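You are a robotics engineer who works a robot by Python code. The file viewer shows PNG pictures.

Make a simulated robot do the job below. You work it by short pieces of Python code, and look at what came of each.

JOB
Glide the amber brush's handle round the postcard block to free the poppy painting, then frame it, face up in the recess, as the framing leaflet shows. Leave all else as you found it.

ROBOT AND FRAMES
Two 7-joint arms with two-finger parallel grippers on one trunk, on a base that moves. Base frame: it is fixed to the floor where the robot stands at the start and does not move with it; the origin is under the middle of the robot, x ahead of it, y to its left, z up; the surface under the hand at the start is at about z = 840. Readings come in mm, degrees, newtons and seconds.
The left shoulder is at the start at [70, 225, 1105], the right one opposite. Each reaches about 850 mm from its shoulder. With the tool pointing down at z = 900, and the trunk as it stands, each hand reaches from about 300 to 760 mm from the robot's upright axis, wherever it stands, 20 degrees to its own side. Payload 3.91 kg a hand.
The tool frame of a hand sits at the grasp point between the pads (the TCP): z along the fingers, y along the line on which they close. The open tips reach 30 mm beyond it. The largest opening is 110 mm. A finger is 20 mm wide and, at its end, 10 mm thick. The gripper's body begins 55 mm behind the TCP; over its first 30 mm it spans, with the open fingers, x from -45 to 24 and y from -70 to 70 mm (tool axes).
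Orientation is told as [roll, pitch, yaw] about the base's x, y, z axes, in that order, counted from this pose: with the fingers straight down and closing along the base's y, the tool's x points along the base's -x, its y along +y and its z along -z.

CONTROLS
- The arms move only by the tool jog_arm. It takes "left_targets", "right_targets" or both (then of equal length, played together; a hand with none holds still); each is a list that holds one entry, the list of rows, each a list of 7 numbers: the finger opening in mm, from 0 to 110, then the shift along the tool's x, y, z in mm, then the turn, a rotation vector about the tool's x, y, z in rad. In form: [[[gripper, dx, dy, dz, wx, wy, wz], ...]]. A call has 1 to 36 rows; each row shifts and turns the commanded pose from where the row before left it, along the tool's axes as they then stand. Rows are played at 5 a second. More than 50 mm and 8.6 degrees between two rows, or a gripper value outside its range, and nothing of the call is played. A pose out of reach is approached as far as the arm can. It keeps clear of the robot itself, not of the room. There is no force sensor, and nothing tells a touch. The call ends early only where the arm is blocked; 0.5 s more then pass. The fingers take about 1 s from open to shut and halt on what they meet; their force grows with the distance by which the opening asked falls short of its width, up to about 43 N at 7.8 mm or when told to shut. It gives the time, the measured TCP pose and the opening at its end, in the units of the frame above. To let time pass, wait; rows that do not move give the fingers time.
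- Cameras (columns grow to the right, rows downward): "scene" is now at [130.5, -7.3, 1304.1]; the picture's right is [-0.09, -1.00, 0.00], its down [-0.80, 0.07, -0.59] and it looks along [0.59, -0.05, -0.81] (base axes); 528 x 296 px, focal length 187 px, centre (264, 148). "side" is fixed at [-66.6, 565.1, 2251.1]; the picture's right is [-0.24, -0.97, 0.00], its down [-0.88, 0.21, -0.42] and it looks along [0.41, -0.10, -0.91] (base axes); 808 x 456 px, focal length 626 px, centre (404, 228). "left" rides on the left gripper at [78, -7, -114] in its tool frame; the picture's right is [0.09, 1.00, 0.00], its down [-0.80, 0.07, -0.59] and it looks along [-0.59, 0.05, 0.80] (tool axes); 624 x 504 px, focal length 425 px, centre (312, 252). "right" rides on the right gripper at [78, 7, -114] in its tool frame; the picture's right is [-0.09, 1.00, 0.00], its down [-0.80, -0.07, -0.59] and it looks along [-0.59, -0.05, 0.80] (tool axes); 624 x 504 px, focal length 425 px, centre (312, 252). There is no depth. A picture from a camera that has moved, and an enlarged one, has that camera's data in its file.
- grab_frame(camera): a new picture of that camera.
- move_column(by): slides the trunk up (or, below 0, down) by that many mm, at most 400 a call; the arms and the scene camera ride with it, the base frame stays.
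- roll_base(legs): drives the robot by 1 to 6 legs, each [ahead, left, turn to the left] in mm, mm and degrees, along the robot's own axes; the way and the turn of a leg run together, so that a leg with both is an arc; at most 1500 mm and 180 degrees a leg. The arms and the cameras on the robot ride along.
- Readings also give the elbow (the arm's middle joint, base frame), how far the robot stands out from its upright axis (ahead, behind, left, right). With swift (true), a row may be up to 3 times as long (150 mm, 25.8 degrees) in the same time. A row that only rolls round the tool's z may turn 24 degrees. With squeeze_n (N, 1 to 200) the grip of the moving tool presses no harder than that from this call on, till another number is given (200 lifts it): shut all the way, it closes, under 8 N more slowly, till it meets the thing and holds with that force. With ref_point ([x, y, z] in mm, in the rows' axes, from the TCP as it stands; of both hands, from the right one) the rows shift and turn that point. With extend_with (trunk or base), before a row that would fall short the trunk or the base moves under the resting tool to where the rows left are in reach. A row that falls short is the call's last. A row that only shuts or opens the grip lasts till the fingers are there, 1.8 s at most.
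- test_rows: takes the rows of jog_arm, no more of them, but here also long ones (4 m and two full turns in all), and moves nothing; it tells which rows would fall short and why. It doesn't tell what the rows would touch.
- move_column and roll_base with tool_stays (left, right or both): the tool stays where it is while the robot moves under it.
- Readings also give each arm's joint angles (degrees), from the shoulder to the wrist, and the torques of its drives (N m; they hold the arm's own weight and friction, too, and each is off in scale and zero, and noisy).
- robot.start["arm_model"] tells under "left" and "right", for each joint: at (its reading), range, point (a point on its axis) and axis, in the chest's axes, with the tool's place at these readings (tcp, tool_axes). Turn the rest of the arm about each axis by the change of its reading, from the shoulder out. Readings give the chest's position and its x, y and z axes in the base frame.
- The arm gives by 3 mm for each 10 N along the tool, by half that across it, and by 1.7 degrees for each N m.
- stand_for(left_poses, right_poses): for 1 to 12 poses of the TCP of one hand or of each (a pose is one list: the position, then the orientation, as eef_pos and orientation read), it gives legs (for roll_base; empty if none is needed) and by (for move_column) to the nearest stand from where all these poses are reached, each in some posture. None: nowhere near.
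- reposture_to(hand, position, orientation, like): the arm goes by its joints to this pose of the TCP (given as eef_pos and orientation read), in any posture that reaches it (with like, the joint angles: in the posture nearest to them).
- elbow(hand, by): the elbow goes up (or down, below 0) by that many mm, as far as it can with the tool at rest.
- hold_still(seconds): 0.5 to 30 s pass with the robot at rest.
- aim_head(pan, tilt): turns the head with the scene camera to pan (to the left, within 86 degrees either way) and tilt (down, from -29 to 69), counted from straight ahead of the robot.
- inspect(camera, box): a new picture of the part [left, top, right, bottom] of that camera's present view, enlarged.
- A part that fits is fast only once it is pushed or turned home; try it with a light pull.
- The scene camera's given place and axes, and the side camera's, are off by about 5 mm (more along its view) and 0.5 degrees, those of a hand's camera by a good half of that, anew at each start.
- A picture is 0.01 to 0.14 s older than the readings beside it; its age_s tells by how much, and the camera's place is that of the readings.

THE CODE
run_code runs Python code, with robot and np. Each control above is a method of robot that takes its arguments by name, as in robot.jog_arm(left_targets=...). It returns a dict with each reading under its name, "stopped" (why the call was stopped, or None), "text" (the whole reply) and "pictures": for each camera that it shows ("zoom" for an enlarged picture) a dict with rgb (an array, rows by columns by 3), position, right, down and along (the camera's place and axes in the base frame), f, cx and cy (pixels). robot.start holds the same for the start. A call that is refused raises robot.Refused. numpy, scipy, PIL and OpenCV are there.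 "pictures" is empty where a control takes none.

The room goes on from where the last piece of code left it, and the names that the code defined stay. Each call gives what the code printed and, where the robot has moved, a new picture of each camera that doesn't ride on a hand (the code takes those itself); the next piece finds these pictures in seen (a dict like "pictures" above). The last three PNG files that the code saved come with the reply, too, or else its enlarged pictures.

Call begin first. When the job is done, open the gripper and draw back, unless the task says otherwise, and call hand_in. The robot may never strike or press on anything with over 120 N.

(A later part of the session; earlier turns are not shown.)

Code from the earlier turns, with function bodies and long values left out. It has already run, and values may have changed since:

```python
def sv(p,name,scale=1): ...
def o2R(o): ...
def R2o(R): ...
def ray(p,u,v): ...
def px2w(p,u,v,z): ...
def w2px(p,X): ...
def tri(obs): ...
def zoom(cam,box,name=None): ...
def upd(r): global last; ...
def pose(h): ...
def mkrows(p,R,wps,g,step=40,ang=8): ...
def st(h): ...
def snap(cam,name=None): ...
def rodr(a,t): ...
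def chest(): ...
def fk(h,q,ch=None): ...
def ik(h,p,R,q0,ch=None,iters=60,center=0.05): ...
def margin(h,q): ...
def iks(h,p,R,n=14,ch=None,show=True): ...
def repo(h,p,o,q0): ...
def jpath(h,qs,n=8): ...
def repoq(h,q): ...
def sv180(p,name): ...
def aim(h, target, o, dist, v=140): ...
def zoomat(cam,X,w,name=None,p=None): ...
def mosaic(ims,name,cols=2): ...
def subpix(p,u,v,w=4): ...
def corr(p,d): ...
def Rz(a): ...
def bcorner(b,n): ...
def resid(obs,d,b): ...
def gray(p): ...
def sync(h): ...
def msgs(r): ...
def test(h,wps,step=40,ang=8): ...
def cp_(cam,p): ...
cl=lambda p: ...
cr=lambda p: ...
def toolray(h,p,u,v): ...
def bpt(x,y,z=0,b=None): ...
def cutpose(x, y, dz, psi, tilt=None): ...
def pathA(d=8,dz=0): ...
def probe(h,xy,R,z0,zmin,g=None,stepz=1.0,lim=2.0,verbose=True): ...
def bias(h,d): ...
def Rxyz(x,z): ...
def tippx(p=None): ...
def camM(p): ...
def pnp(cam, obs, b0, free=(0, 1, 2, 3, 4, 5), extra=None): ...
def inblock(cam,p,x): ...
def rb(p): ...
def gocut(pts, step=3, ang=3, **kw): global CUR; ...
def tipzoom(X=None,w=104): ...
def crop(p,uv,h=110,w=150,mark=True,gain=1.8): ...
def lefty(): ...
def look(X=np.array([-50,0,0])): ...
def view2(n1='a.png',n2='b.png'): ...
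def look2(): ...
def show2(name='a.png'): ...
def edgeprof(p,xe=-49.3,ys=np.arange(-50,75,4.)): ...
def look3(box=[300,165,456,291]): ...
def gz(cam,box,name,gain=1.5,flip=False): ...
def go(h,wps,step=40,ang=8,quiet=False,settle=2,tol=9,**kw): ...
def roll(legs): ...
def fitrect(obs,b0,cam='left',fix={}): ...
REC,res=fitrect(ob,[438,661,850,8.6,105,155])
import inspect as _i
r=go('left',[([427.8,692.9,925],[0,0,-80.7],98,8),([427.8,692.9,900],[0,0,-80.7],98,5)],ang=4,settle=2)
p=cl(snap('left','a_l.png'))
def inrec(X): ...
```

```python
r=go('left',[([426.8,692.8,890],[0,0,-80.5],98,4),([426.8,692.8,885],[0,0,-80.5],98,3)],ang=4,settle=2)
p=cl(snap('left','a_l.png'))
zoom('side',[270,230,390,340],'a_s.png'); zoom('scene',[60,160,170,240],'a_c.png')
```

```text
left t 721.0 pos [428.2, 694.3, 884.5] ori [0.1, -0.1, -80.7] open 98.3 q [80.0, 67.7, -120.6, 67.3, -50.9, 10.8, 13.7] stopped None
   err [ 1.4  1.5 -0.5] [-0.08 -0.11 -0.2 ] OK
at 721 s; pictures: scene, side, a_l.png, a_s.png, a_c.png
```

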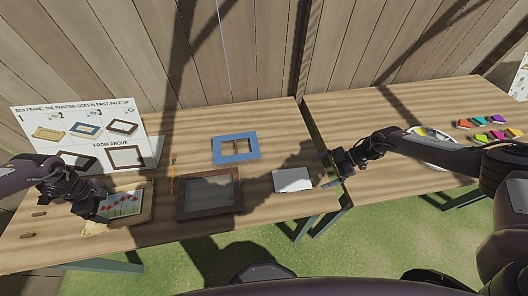

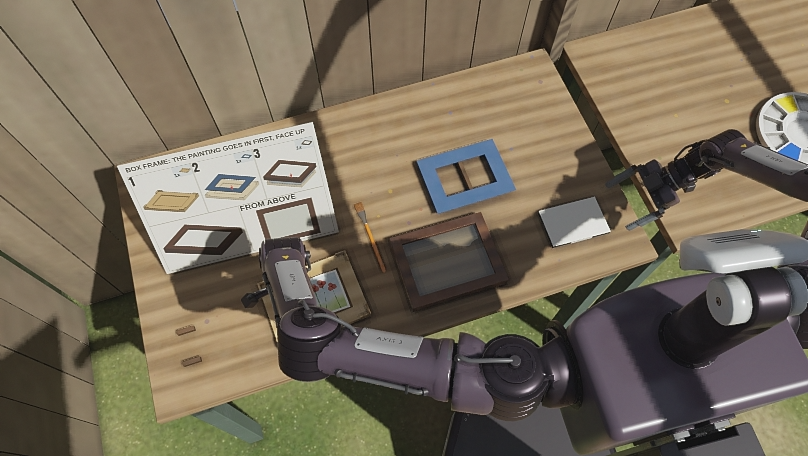

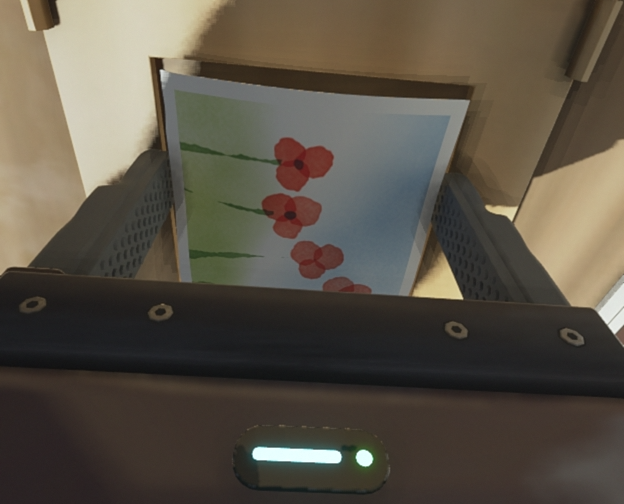

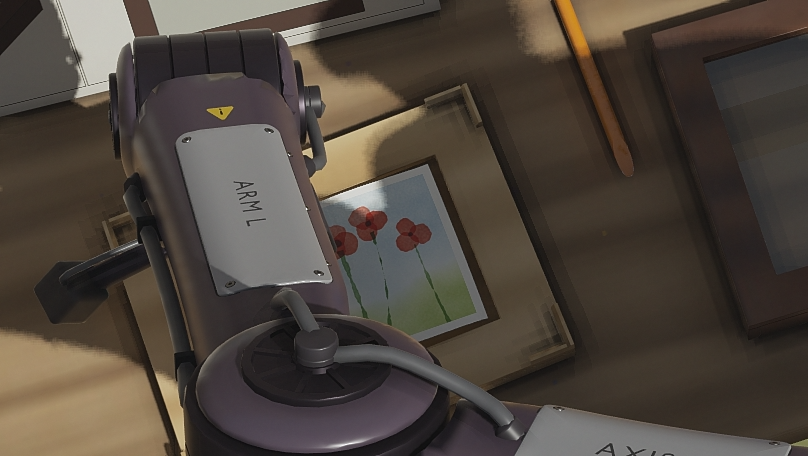

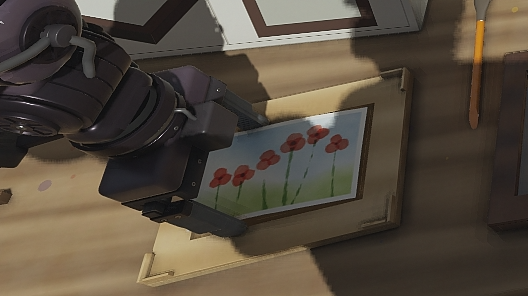

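```python
r=go('left',[([425.3,691.3,884.2],[0,0,-80.3],98,2)],ang=4,settle=3)
p=cl(snap('left','a_l.png'))
z=pose('left')[0][2]-25.7
print(inrec(px2w(p,161.5,70.5,z)),inrec(px2w(p,469,100,z)),inrec(pose('left')[0]))
zoom('side',[300,250,370,320],'a_s.png')
```

```text
left t 722.1 pos [425.5, 692.0, 883.4] ori [0.0, 0.0, -80.3] open 98.3 q [79.9, 68.1, -120.3, 68.1, -51.0, 10.3, 14.5] stopped None
   err [ 0.2  0.7 -0.8] [0. 0. 0.] OK
[-50.2  72.7] [48. 73.] [-2.5 34.7]
at 722 s; pictures: scene, side, a_l.png, a_s.png
```

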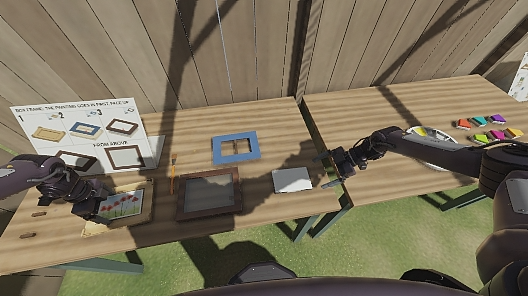

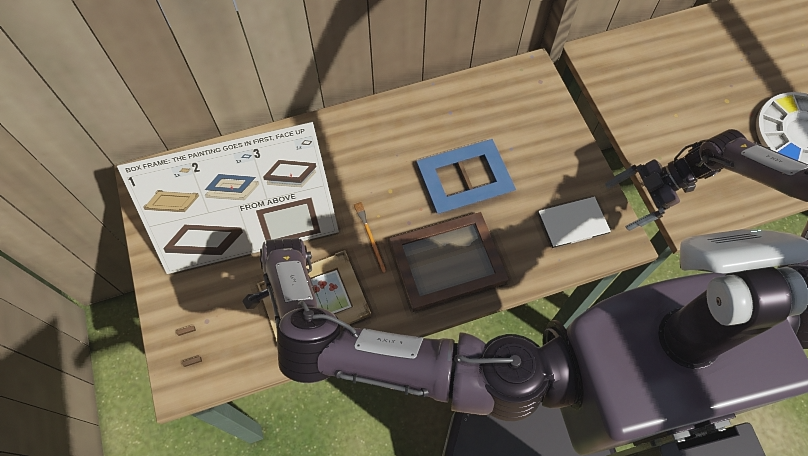

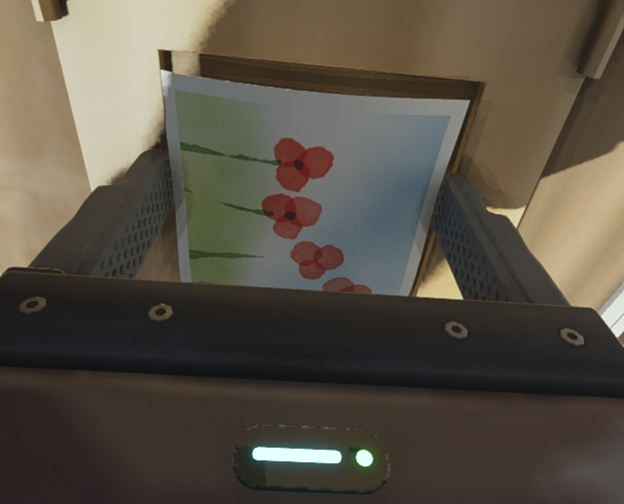

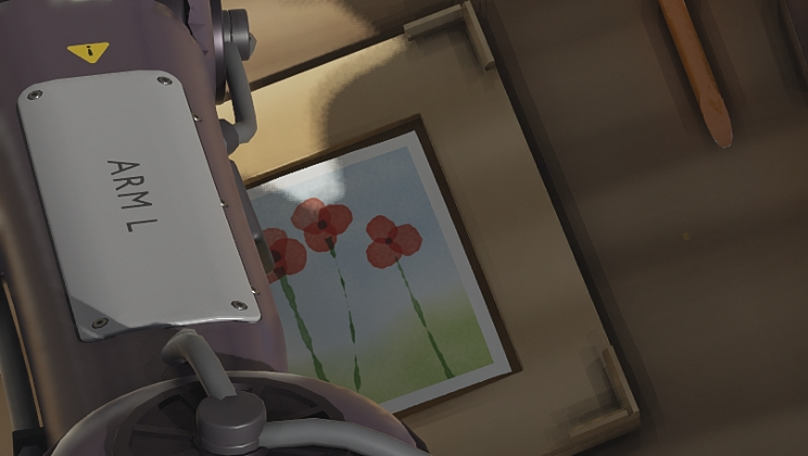

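```python
r=go('left',[([425.8,692.4,884.0],[0,0,-80.4],98,2)],ang=4,settle=3)
p=cl(snap('left'))
z=pose('left')[0][2]-25.7
print(inrec(px2w(p,161.5,70.5,z)),inrec(px2w(p,469,100,z)),inrec(pose('left')[0]))
r=go('left',[([425.8,692.4,884.0],[0,0,-80.4],102,2)],ang=4,settle=5)
p=cl(snap('left','a_l.png'))
zoom('side',[300,250,370,320],'a_s.png')
```

```text
left t 723.1 pos [425.2, 693.1, 883.7] ori [0.0, 0.0, -80.3] open 98.2 q [79.9, 68.0, -120.4, 67.8, -51.0, 10.5, 14.2] stopped None
   err [-0.6  0.7 -0.3] [0.  0.  0.1] OK
[-49.1  73.5] [48.8 73.8] [-2.6 35.9]
left t 724.5 pos [426.7, 691.5, 884.1] ori [0.0, 0.0, -80.3] open 102.4 q [79.8, 67.8, -120.3, 67.6, -51.1, 10.6, 14.3] stopped None
   err [ 0.9 -0.9  0.1] [0.  0.  0.1] OK
at 725 s; pictures: scene, side, a_l.png, a_s.png
```

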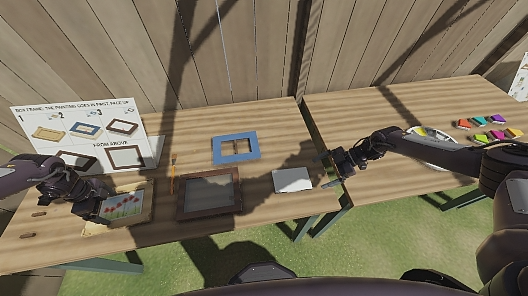

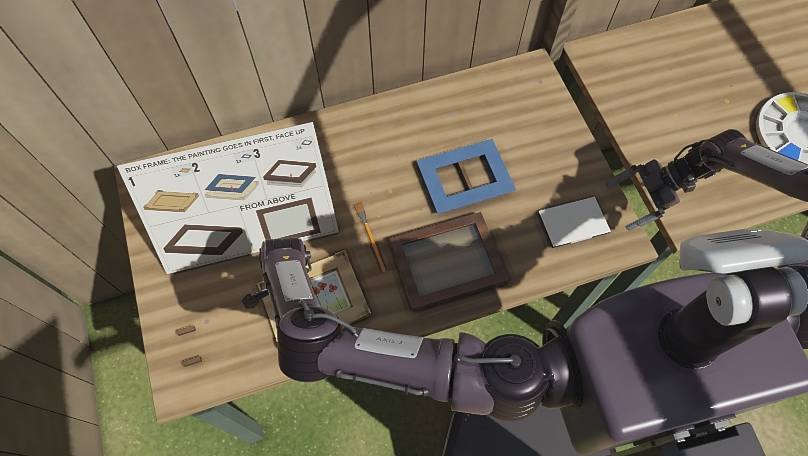

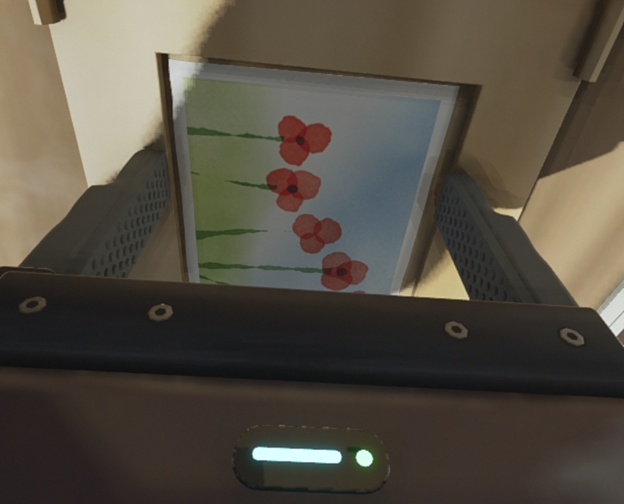

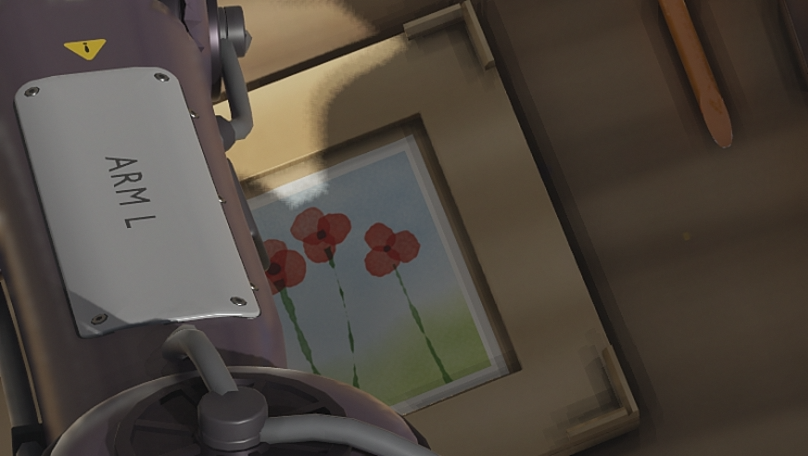

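```python
r=go('left',[([426,692,920],[0,0,-80.4],110,8),([426,720,1000],[0,0,-80.4],110,25)],ang=4,settle=2)
p=cl(snap('left','a_l.png')); VB2=[p]
print(pose('left'))
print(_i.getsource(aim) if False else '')
zoom('side',[250,240,380,360],'a_s.png')
```

```text
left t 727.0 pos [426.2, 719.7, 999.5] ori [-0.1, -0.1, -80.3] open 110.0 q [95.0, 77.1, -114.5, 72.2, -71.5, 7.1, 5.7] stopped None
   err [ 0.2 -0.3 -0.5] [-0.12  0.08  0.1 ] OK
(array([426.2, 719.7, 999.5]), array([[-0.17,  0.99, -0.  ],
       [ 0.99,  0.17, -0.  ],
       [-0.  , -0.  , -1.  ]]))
at 727 s; pictures: scene, side, a_l.png, a_s.png
```

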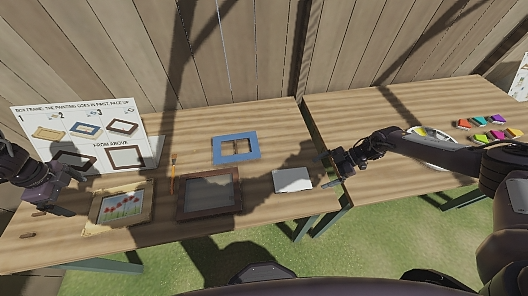

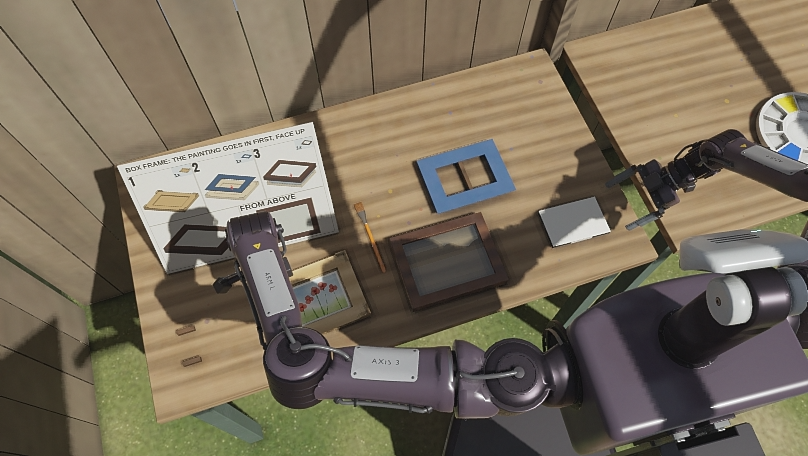

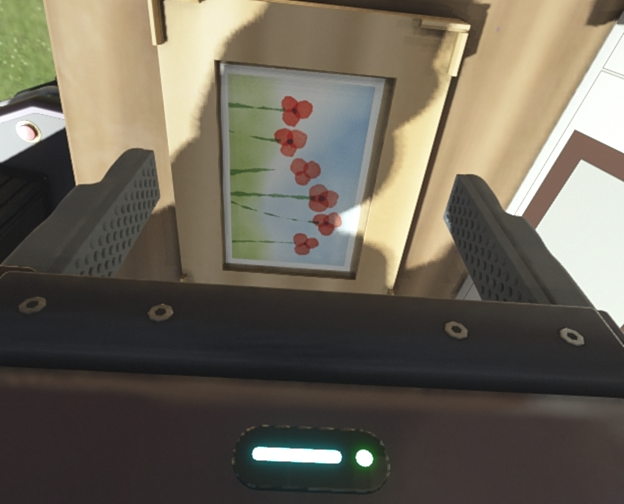

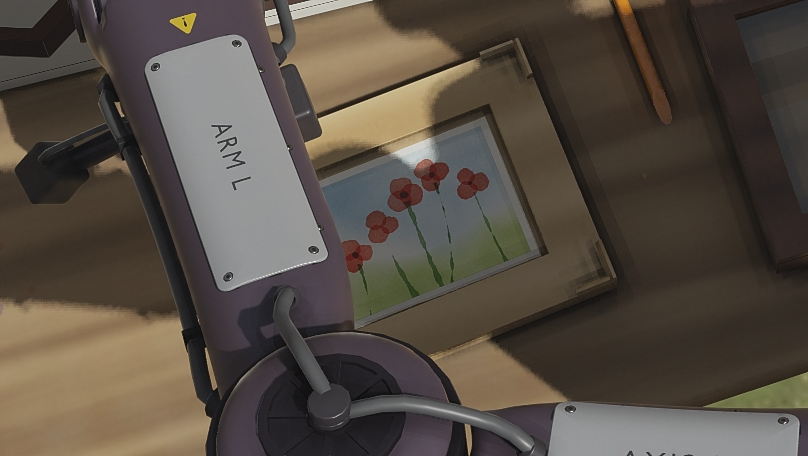

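```python
zoom('left',[190,40,420,290],'a_z.png')
w=[([480,450,1040],[0,0,-40],110,40),([600,230,1040],[0,0,5],110,40)]
if test('left',w):
    r=go('left',w); VM=[cl(snap('left','m1.png'))]
w=[([650,300,1030],[0,0,-85],110,40)]
if test('left',w):
    r=go('left',w); VM.append(cl(snap('left','m2.png')))
```

```text
every row is in reach
left t 731.2 pos [599.7, 232.2, 1038.9] ori [-0.1, 0.2, 4.9] open 110.0 q [96.2, 9.1, -113.0, 57.6, -74.1, 16.8, 144.7] stopped None
   err [-0.3  2.2 -1.1] [-0.12  0.19 -0.1 ] OK
every row is in reach
left t 734.7 pos [649.2, 300.0, 1029.5] ori [-0.2, 0.1, -85.2] open 110.0 q [96.5, 5.1, -131.3, 42.6, -64.6, 33.6, 47.8] stopped None
   err [-0.8  0.  -0.5] [ 0.08  0.21 -0.2 ] OK
at 735 s; pictures: scene, side, a_z.png, m1.png, m2.png
```

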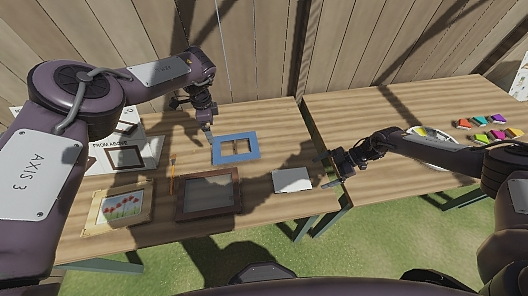

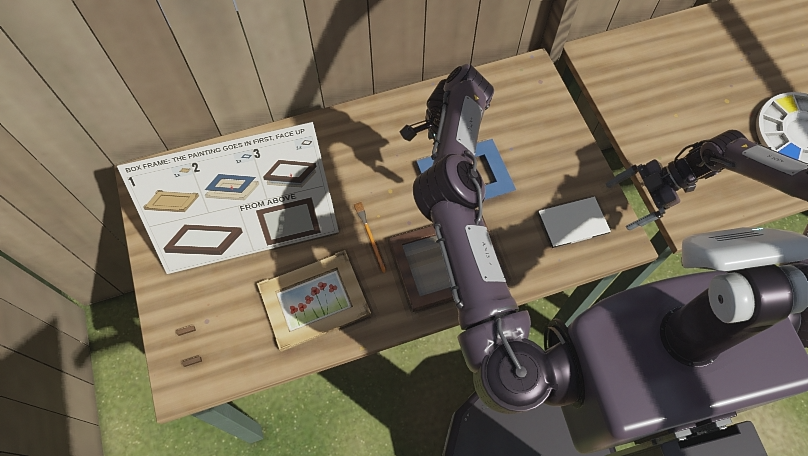

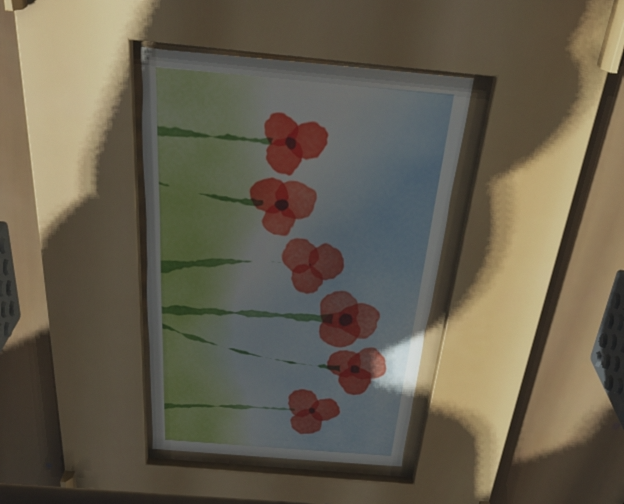

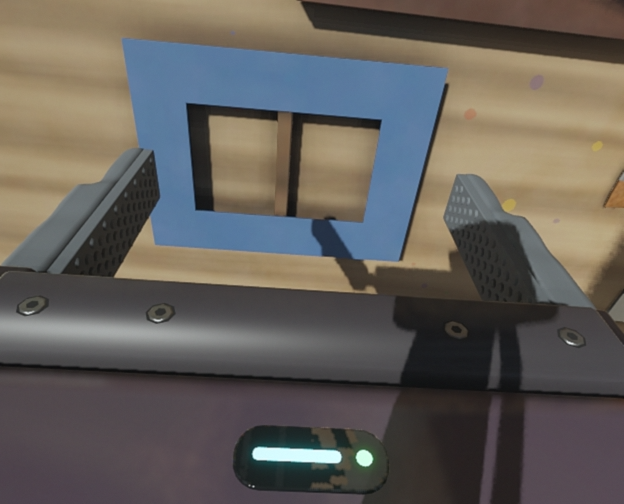

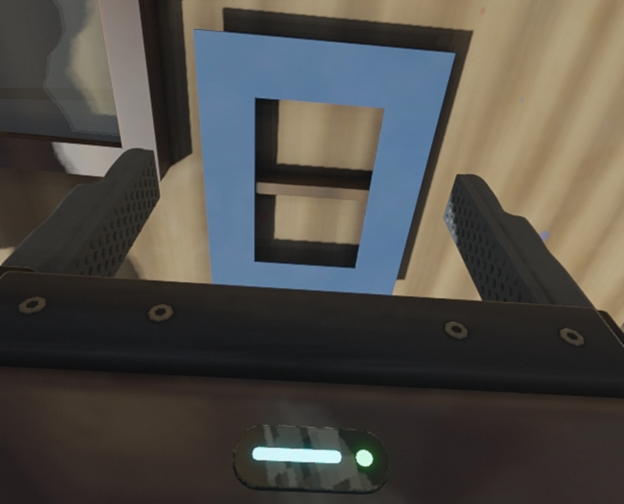

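```python
p1,p2=VM
O=[(p1,'NR',123,39),(p1,'NL',447,69),(p1,'FR',156,244),(p1,'FL',401,260),(p2,'NL',194.5,29.5),(p2,'FL',454,53)]
W=[(p1,'NR',186,102.5),(p1,'NL',381.5,120.5),(p1,'FR',195,210),(p1,'FL',365,223),(p2,'NL',255,97.5),(p2,'FL',384,108),(p2,'NR',254.5,261),(p2,'FR',355.5,268)]
import cv2
def crop(p,u,v,h=12,s=10):
    im=p['rgb']; u0=int(round(u))-h; v0=int(round(v))-h
    pad=cv2.copyMakeBorder(im,40,40,40,40,cv2.BORDER_REPLICATE)
    c=pad[v0+40:v0+40+2*h,u0+40:u0+40+2*h].copy(); c=cv2.resize(c,None,fx=s,fy=s,interpolation=cv2.INTER_CUBIC)
    cv2.drawMarker(c,(int((u-u0)*s),int((v-v0)*s)),(255,0,0),cv2.MARKER_CROSS,14,1); return c
mosaic([crop(p,u,v,8,10) for p,n,u,v in O+W]+[np.zeros((160,160,3),np.uint8)],'mm.png',5)
print(fitrect(O,[660,220,860,4,165,215])); print(fitrect(W,[660,220,860,4,85,125]))
```

```text
(array([666.73, 226.23, 865.58,   5.15, 154.6 , 204.91,   0.  ]), array([[ 0.05,  0.82],
       [-0.19,  0.31],
       [-0.13, -0.2 ],
       [-2.19,  0.96],
       [-1.23, -0.86],
       [-0.83, -1.08]]))
(array([667.16, 226.19, 865.04,   5.07,  83.39, 133.13,   0.  ]), array([[ 0.44,  0.56],
       [-0.11, -0.29],
       [ 0.76,  0.06],
       [-1.75, -0.18],
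       [-0.21, -1.03],
       [ 0.01, -0.72],
       [-0.13,  0.83],
       [-0.23,  0.8 ]]))
at 735 s; pictures: mm.png
```

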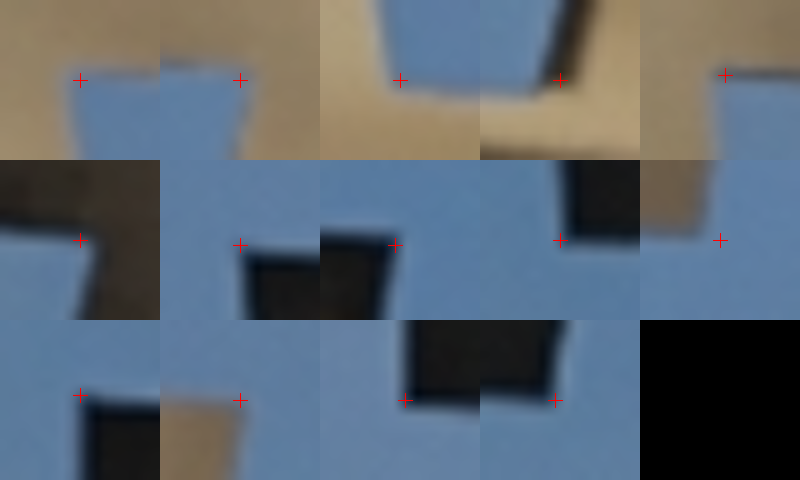

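```python
dO=[(-1.3,-.6),(1.4,-.7),(-1,1.2),(-2.2,1.4),(-1,.2),(2,-.2)]
dW=[(.2,.4),(.5,-1),(.6,.3),(-1.5,-.3),(.3,.2),(.7,.2),(-.2,.5),(0,.4)]
O2=[(p,n,u+d[0],v+d[1]) for (p,n,u,v),d in zip(O,dO)]; W2=[(p,n,u+d[0],v+d[1]) for (p,n,u,v),d in zip(W,dW)]
MAT,res=fitrect(O2,[660,220,860,4,165,215]); print(MAT,res.round(1).tolist())
WIN,res=fitrect(W2,[660,220,860,4,85,125]); print(WIN,res.round(1).tolist())
q=snap('right'); gz('right',[10,170,260,290],'a_rz.png',1.6,True)
zoom('scene',[200,120,270,175],'a_c.png')
```

```text
[667.16 225.83 865.7    5.07 156.42 205.57   0.  ] [[0.0, 0.4], [-1.1, 0.4], [-0.1, -0.2], [-0.8, 1.0], [-1.0, -1.0], [-0.6, -0.5]]
[667.24 226.07 864.99   5.06  83.71 132.86   0.  ] [[0.3, 0.1], [-0.7, 0.3], [0.3, -0.0], [-0.8, 0.2], [-0.5, -0.9], [-0.3, -0.6], [-0.1, 0.4], [-0.0, 0.4]]
at 735 s; pictures: a_rz.png, a_c.png
```

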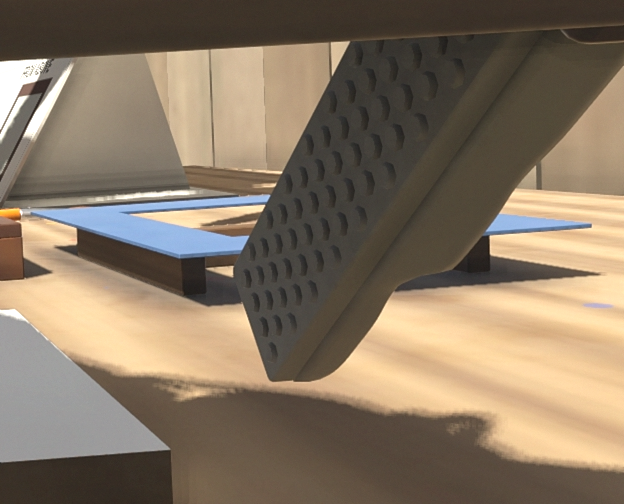

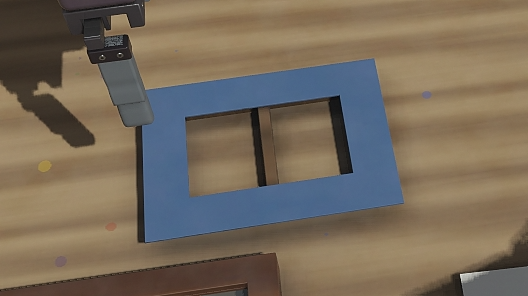

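```python
w=[([520,520,1020],[0,0,-80.7],110,40),([423,760,1010],[0,0,-80.7],110,40)]
VB2=[]
if test('left',w):
    r=go('left',w); VB2.append(cl(snap('left','b1.png')))
w=[([385,650,1010],[0,0,9],110,40)]
if test('left',w):
    r=go('left',w); VB2.append(cl(snap('left','b2.png')))
    gz('left',[110,0,510,290],'b2z.png',1.3,False)
```

```text
every row is in reach
left t 739.2 pos [424.3, 760.0, 1010.1] ori [0.0, -0.2, -80.8] open 110.0 q [105.0, 74.4, -128.7, 64.3, -69.4, 14.1, 0.3] stopped None
   err [1.3 0.  0.1] [-0.2  -0.03 -0.1 ] OK
every row is in reach
left t 742.6 pos [385.0, 650.3, 1010.5] ori [0.1, 0.2, 8.7] open 110.0 q [99.3, 86.5, -114.6, 95.0, -74.7, -0.7, 107.0] stopped None
   err [0.  0.3 0.5] [ 0.07  0.21 -0.3 ] OK
at 743 s; pictures: scene, side, b1.png, b2.png, b2z.png
```

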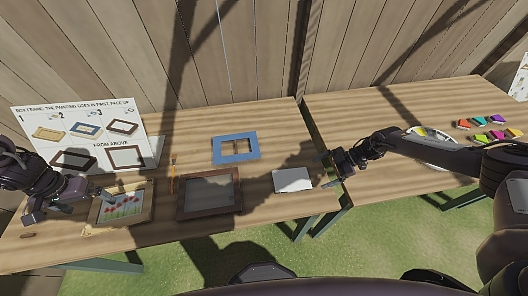

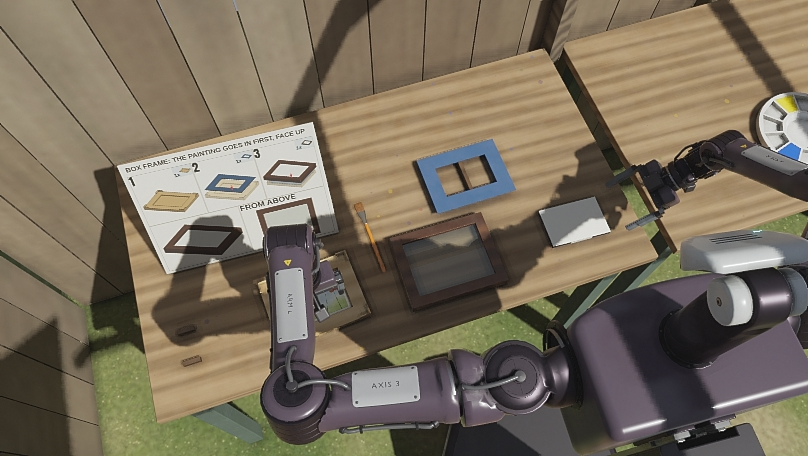

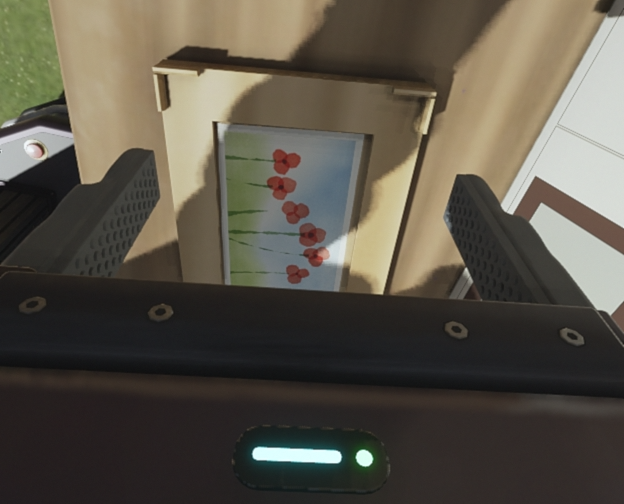

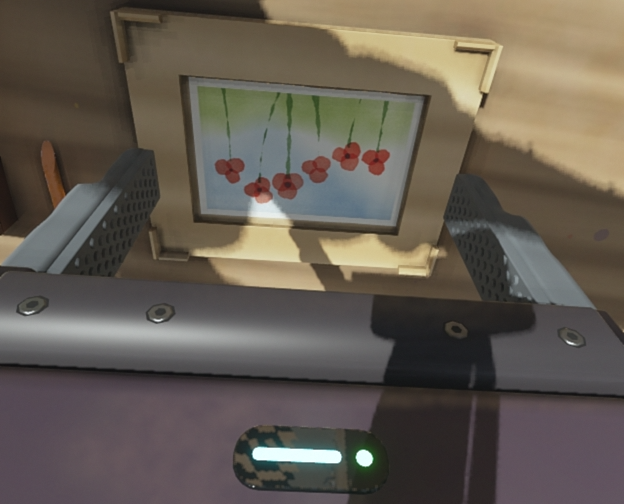

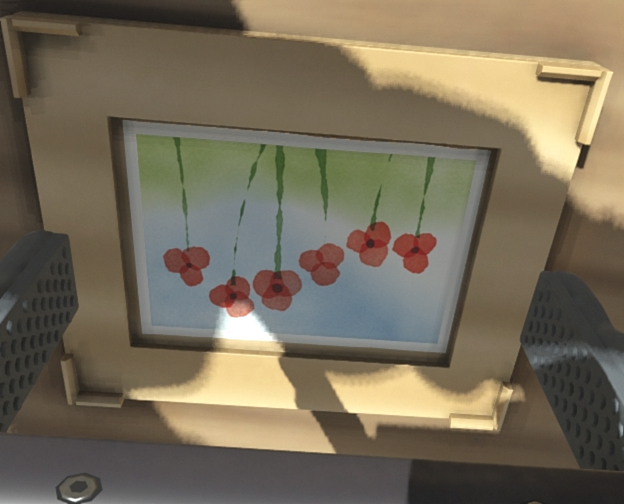

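```python
def ortho(p,c,yaw,z,hx,hy,s=4,grid=10,gain=1.3,lab=True):
    # picture with +x(local) up, +y(local) to the left
    a=np.radians(yaw); ex=np.array([np.cos(a),np.sin(a),0]); ey=np.array([-np.sin(a),np.cos(a),0])
    (x0,x1),(y0,y1)=hx,hy
    H=int((x1-x0)*s); Wd=int((y1-y0)*s)
    xs=x1-(np.arange(H)+.5)/s; ys=y1-(np.arange(Wd)+.5)/s
    P=np.array([c[0],c[1],z])+xs[:,None,None]*ex+ys[None,:,None]*ey
    d=P-np.array(p['position']); zc=d@np.array(p['along'])
    u=p['cx']+p['f']*(d@np.array(p['right']))/zc; v=p['cy']+p['f']*(d@np.array(p['down']))/zc
    im=cv2.remap(p['rgb'],(u-.5).astype(np.float32),(v-.5).astype(np.float32),cv2.INTER_CUBIC)
    im=np.clip(im.astype(float)*gain,0,255).astype(np.uint8).copy()
    if grid:
        for x in np.arange(np.ceil(x0/grid)*grid,x1+.1,grid):
            yy=int((x1-x)*s); cv2.line(im,(0,yy),(8,yy),(255,0,0),1)
            if lab: cv2.putText(im,'%d'%x,(9,yy+4),0,.35,(255,0,0),1)
            for y in np.arange(np.ceil(y0/grid)*grid,y1+.1,grid): cv2.circle(im,(int((y1-y)*s),yy),1,(0,0,255),-1)
        for y in np.arange(np.ceil(y0/grid)*grid,y1+.1,grid):
            xx=int((y1-y)*s); cv2.line(im,(xx,0),(xx,8),(255,0,0),1)
            if lab: cv2.putText(im,'%d'%y,(xx-10,18),0,.35,(255,0,0),1)
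    return im
p=VB2[1]
print(w2px(p,[433,658,852]), )
sv(ortho(p,REC,REC[3],852.5,(-100,100),(-125,125),4),'o1.png') if False else None
from PIL import Image
Image.fromarray(ortho(p,REC,REC[3],852.5,(-100,100),(-125,125),4)).save('o1.png')
ims=[]
for sx,sy in ((-1,1),(-1,-1)):
    X=bpt(sx*75,sy*100,0,b=REC); u,v=w2px(p,X)
    z=cl(robot.inspect(camera='left',box=[max(0,int(u-40)),max(0,int(v-32)),int(u+40),int(v+32)])['pictures']['zoom']) if False else robot.inspect(camera='left',box=[max(0,int(u-40)),max(0,int(v-32)),int(u+40),int(v+32)])['pictures']['zoom']
    ims.append(z)
print(ims[0].keys(), ims[0]['rgb'].shape, ims[0]['f'], ims[0]['cx'])
ZB=ims
mosaic([np.clip(i['rgb']*1.3,0,255).astype(np.uint8) for i in ims],'o2.png',2)
```

```text
[301.6  161.06]
dict_keys(['position', 'right', 'down', 'along', 'f', 'cx', 'cy', 'age_s', 'rgb']) (504, 624, 3) 3311.5 -982.8
at 743 s; pictures: o1.png, o2.png
```

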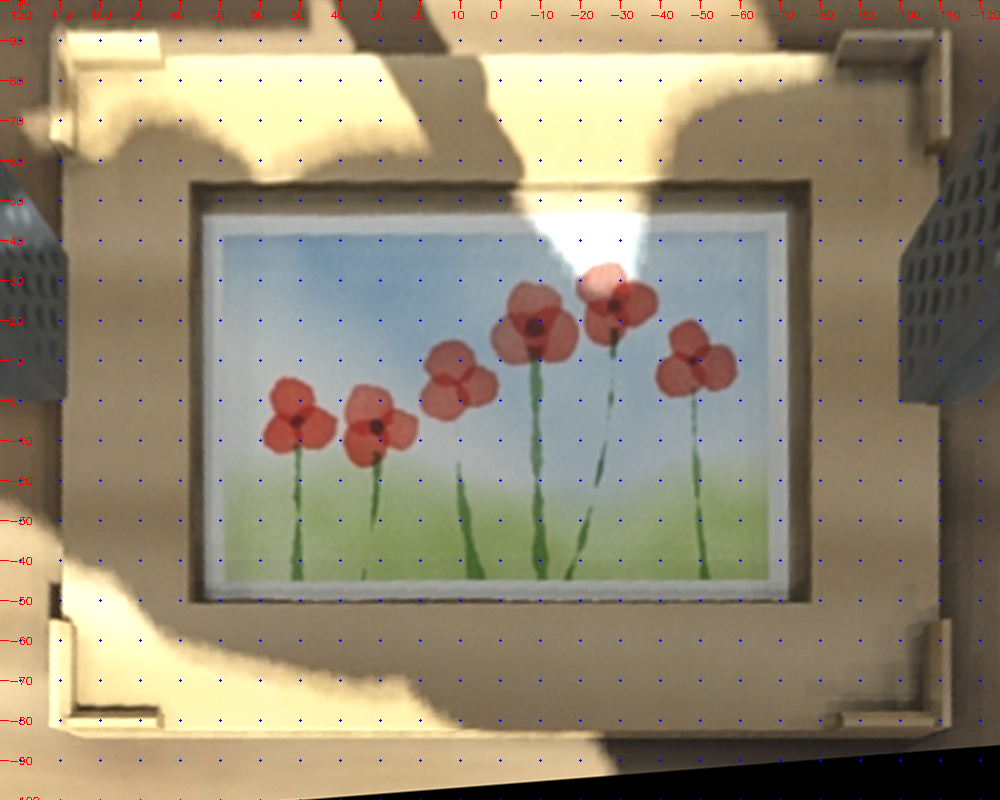

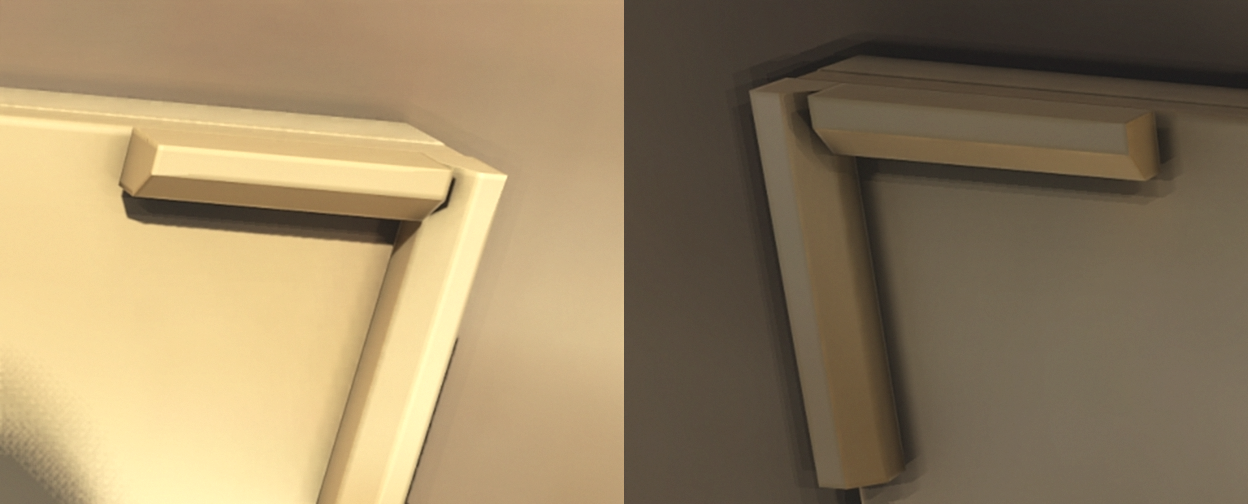

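```python
MAT[2]=865.3
G=bpt(0,84.6,0,b=MAT); print(G)
w=[([450,520,1010],[0,0,5],70,40),([G[0],G[1],990],[0,0,5.07],70,40),([G[0],G[1],912],[0,0,5.07],70,15)]
if test('left',w):
    r=go('left',w); p=cl(snap('left','a_l.png'))
    Image.fromarray(ortho(p,MAT,MAT[3],865.3,(-85,85),(-30,130),4)).save('o1.png')
```

```text
[659.69 310.1  865.3 ]
left hand would fall short: row 17, 18 (row 17: joint 3 at its end (1 is at the shoulder); short by 7.0 mm and 0.0 degrees; another posture of the arm reaches the last pose; with extend_with the robot looks for a place from which the rows are in reach)
at 743 s; pictures: scene, side
```

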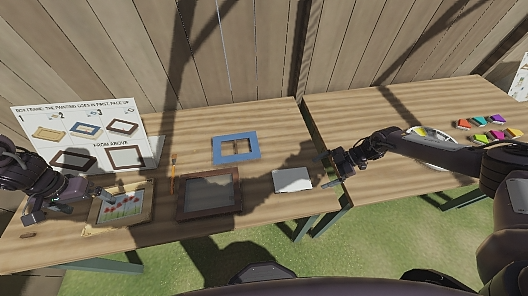

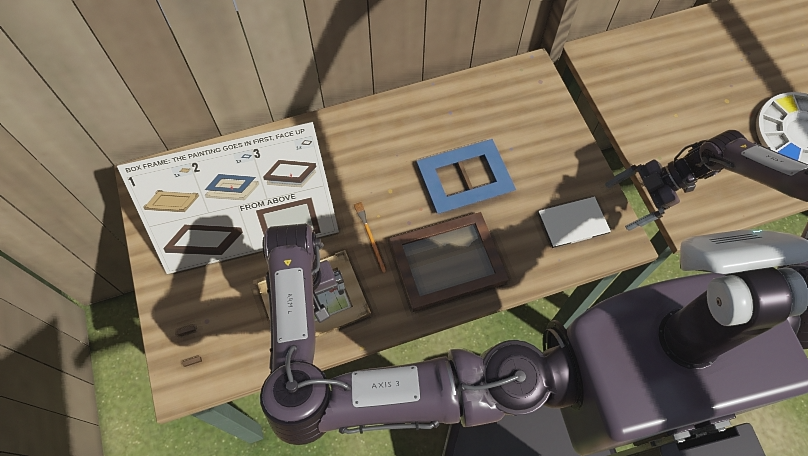

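```python
w=[([470,-140,980],[0,-50,92],110,20),([450,-100,1060],[0,0,90],110,30)]
if test('right',w):
    r=go('right',w)
    r=robot.move_column(by=-80,tool_stays='both'); upd(r); print(r['stopped']); sync('left'); sync('right'); st('left'); st('right')
w=[([450,520,1010],[0,0,5],70,40),([G[0],G[1],990],[0,0,5.07],70,40),([G[0],G[1],888],[0,0,5.07],70,15)]
print(test('left',w))
```

```text
every row is in reach
right t 746.4 pos [449.4, -100.3, 1058.9] ori [0.0, -0.1, 90.3] open 109.6 q [100.0, 54.6, -108.6, 108.6, -78.1, 2.1, 53.1] stopped None
   err [-0.6 -0.3 -1.1] [0.1 0.  0.3] OK
None
left t 747.8 pos [385.4, 650.9, 1009.6] ori [0.1, 0.2, 8.7] open 110.0 q [104.6, 88.1, -111.6, 96.6, -83.0, -0.3, 107.2] stopped None
right t 747.8 pos [449.9, -100.3, 1059.1] ori [0.0, -0.1, 90.3] open 109.6 q [105.4, 55.0, -106.7, 110.0, -83.0, 6.7, 54.0] stopped None
every row is in reach
True
at 748 s; pictures: scene, side
```

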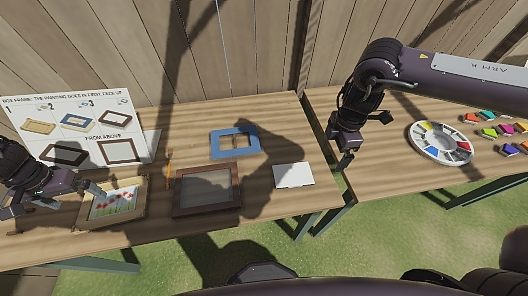

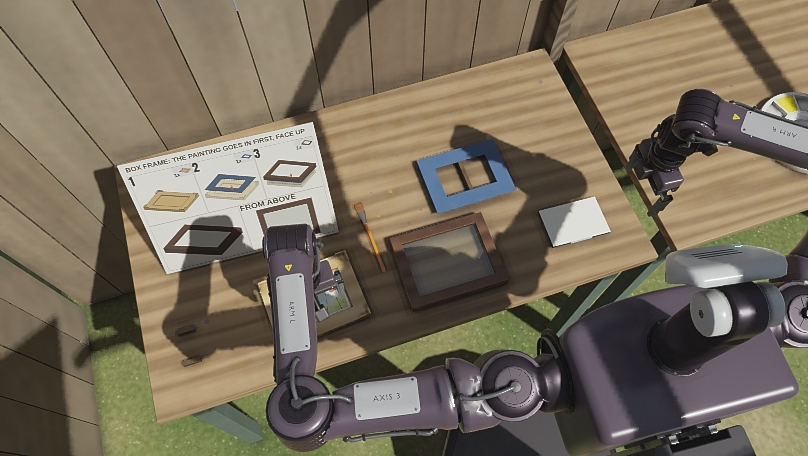

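```python
w=[([450,520,1010],[0,0,5],70,40),([G[0],G[1],990],[0,0,5.07],70,40),([G[0],G[1],912],[0,0,5.07],70,15)]
r=go('left',w); p=cl(snap('left','a_l.png'))
Image.fromarray(ortho(p,MAT,MAT[3],865.3,(-85,85),(-40,130),4)).save('o1.png')
```

```text
left t 752.5 pos [662.8, 309.7, 912.5] ori [0.0, 0.0, 5.5] open 70.1 q [81.4, -5.3, -142.3, 16.4, -59.2, 44.3, 134.4] stopped None
   err [ 3.11 -0.4   0.5 ] [0.   0.   0.43] OK
at 752 s; pictures: scene, side, a_l.png, o1.png
```

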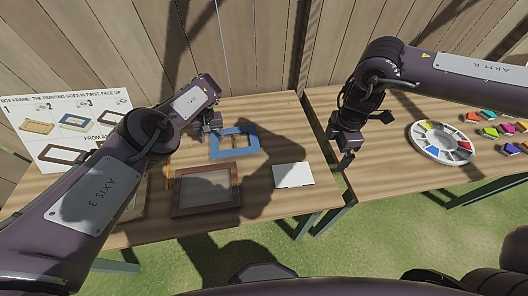

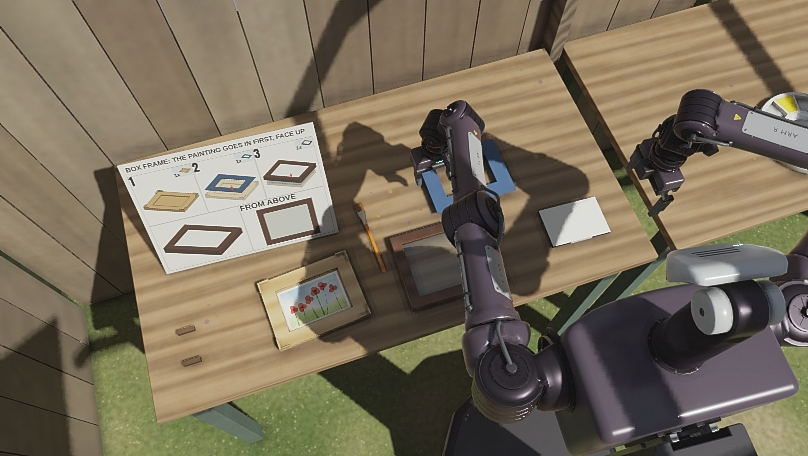

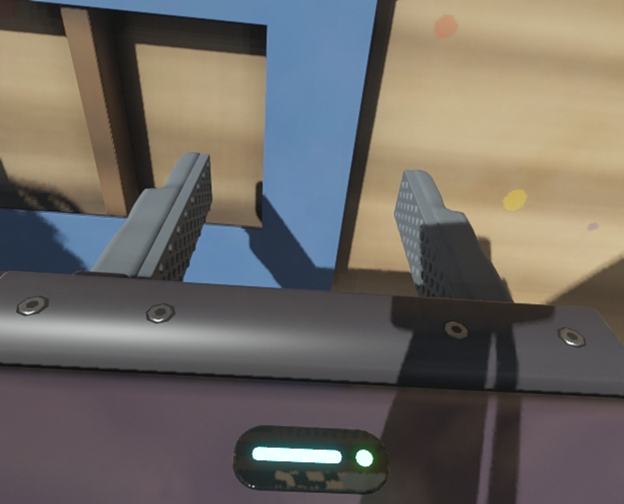

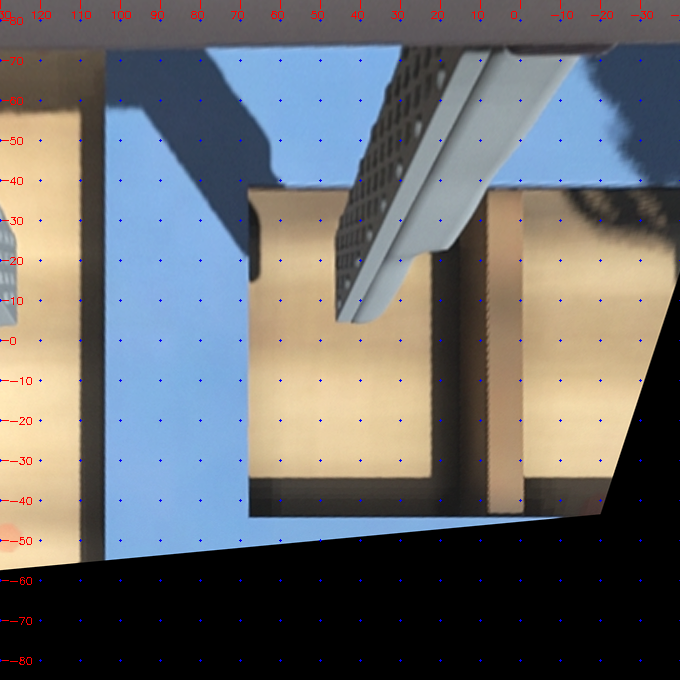

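```python
pn=p
qq=cr(q); print(np.round(qq['position'],1))
im=cv2.resize(qq['rgb'][200:280,0:280],None,fx=4,fy=4,interpolation=cv2.INTER_CUBIC).copy()
H2=np.array([667.2,226,859.5,5.07,160,210,0])
for b,c in ((MAT,(255,0,0)),(H2,(0,255,0))):
    for n in ('NL','FL','NR','FR'):
        u,v=w2px(qq,bcorner(b,n)); cv2.drawMarker(im,(int(u*4),int((v-200)*4)),c,cv2.MARKER_CROSS,10,1)
Image.fromarray(im).save('o2.png')
r=go('left',[([G[0]-20,G[1]-90,935],[0,0,5.07],70,15)]); pn2=cl(snap('left','a_l.png'))
Image.fromarray(ortho(pn2,MAT,MAT[3],865.3,(-90,90),(-120,120),4)).save('o1.png')
```

```text
[ 478.6 -262.4  912.8]
left t 754.6 pos [644.0, 217.3, 937.3] ori [0.0, 0.0, 5.5] open 70.1 q [84.9, -11.1, -133.5, 21.7, -65.5, 36.3, 138.5] stopped None
   err [ 4.31 -2.8   2.3 ] [0.   0.   0.43] OK
at 755 s; pictures: scene, side, o2.png, a_l.png, o1.png
```

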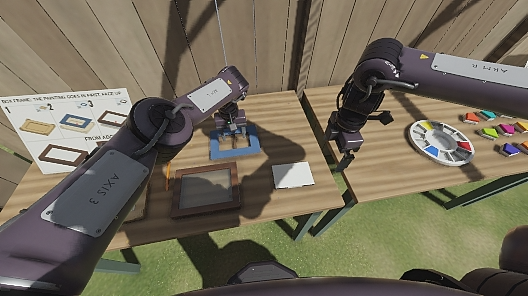

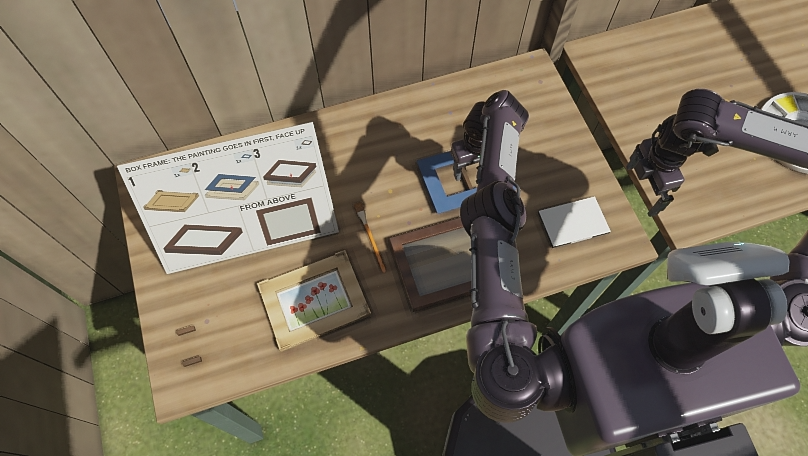

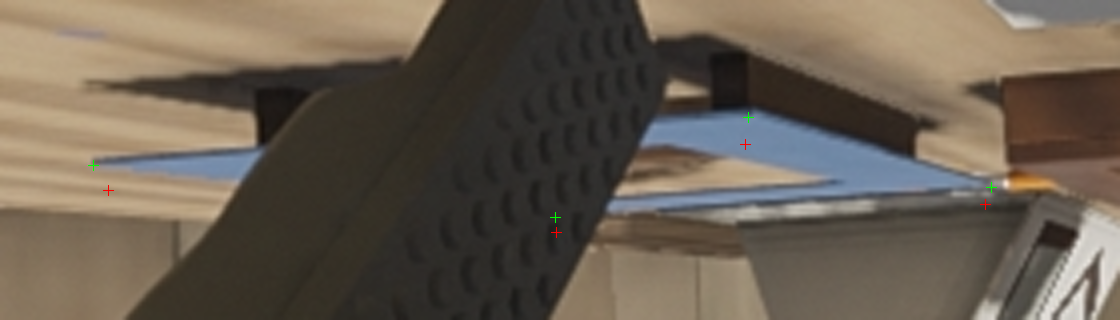

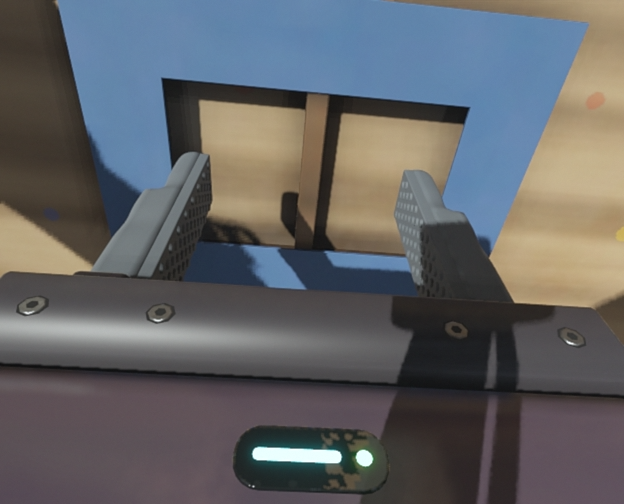

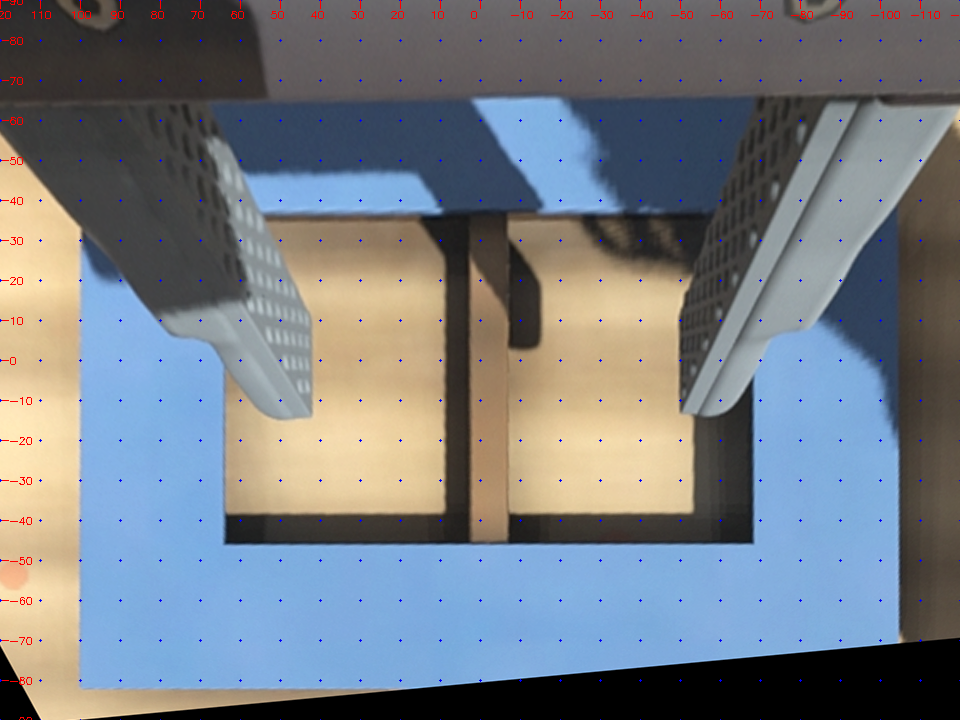

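```python
def o2px(p,b,x,y,z): return w2px(p,np.r_[bpt(x,y,0,b=b)[:2],z])
W3=[(pn,'NL',*o2px(pn,MAT,-44.2,68,865.3)),(pn,'FL',*o2px(pn,MAT,38.1,68,865.3)),
    (pn2,'NL',*o2px(pn2,MAT,-45.9,64,865.3)),(pn2,'NR',*o2px(pn2,MAT,-45.8,-68.3,865.3))]
for obs in (W3,W3+W2,W3+W2[:4]):
    b,res=fitrect(obs,[660,220,860,4,85,125]); print(b,np.abs(res).max())
for z in (858,859,860,861):
    print(z,[np.round(px2w(o[0],o[2],o[3],z)[:2],1).tolist() for o in W3+W2[:2]+W2[4:5]])
```

```text
[670.76 227.03 856.51   4.89  86.99 138.75   0.  ] 0.31389678210898425
[667.41 226.69 864.41   4.9   83.69 134.32   0.  ] 3.251448614828184
[671.08 226.7  856.     5.    86.87 138.65   0.  ] 1.0087410478333017
858 [[618.3, 289.2], [704.0, 296.8], [617.6, 288.6], [629.8, 151.6], [631.3, 151.6], [618.7, 287.9], [616.9, 288.3]]
859 [[618.1, 289.2], [703.3, 296.8], [617.3, 288.1], [629.5, 151.9], [630.9, 151.9], [618.4, 287.7], [617.0, 288.6]]
860 [[618.0, 289.3], [702.6, 296.8], [617.1, 287.7], [629.2, 152.2], [630.6, 152.1], [618.1, 287.5], [617.0, 288.9]]
861 [[617.8, 289.4], [702.0, 296.8], [616.8, 287.3], [628.9, 152.5], [630.2, 152.4], [617.8, 287.3], [617.1, 289.3]]
at 755 s; pictures: none, as the robot has not moved
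```

```python
sync('left')
G=np.array([659.3,311.6])
r=go('left',[([G[0],G[1],915],[0,0,5.07],60,15),([G[0],G[1],900],[0,0,5.07],60,6)],settle=3)
p=cl(snap('left','a_l.png'))
MAT=np.array([666.9,225.6,858.5,5.07,160,210,0])
Image.fromarray(ortho(p,MAT,MAT[3],858.5,(-60,75),(-10,130),5)).save('o1.png')
print(np.round(bpt(0,86.3,0,b=MAT),1))
```

```text
left t 757.7 pos [660.2, 312.4, 898.0] ori [0.0, -0.1, 4.9] open 60.0 q [79.9, -4.5, -140.8, 16.9, -58.0, 41.8, 133.9] stopped None
   err [ 0.9  0.8 -2. ] [ 0.01 -0.1  -0.17] OK
[659.3 311.6 858.5]
at 758 s; pictures: scene, side, a_l.png, o1.png
```

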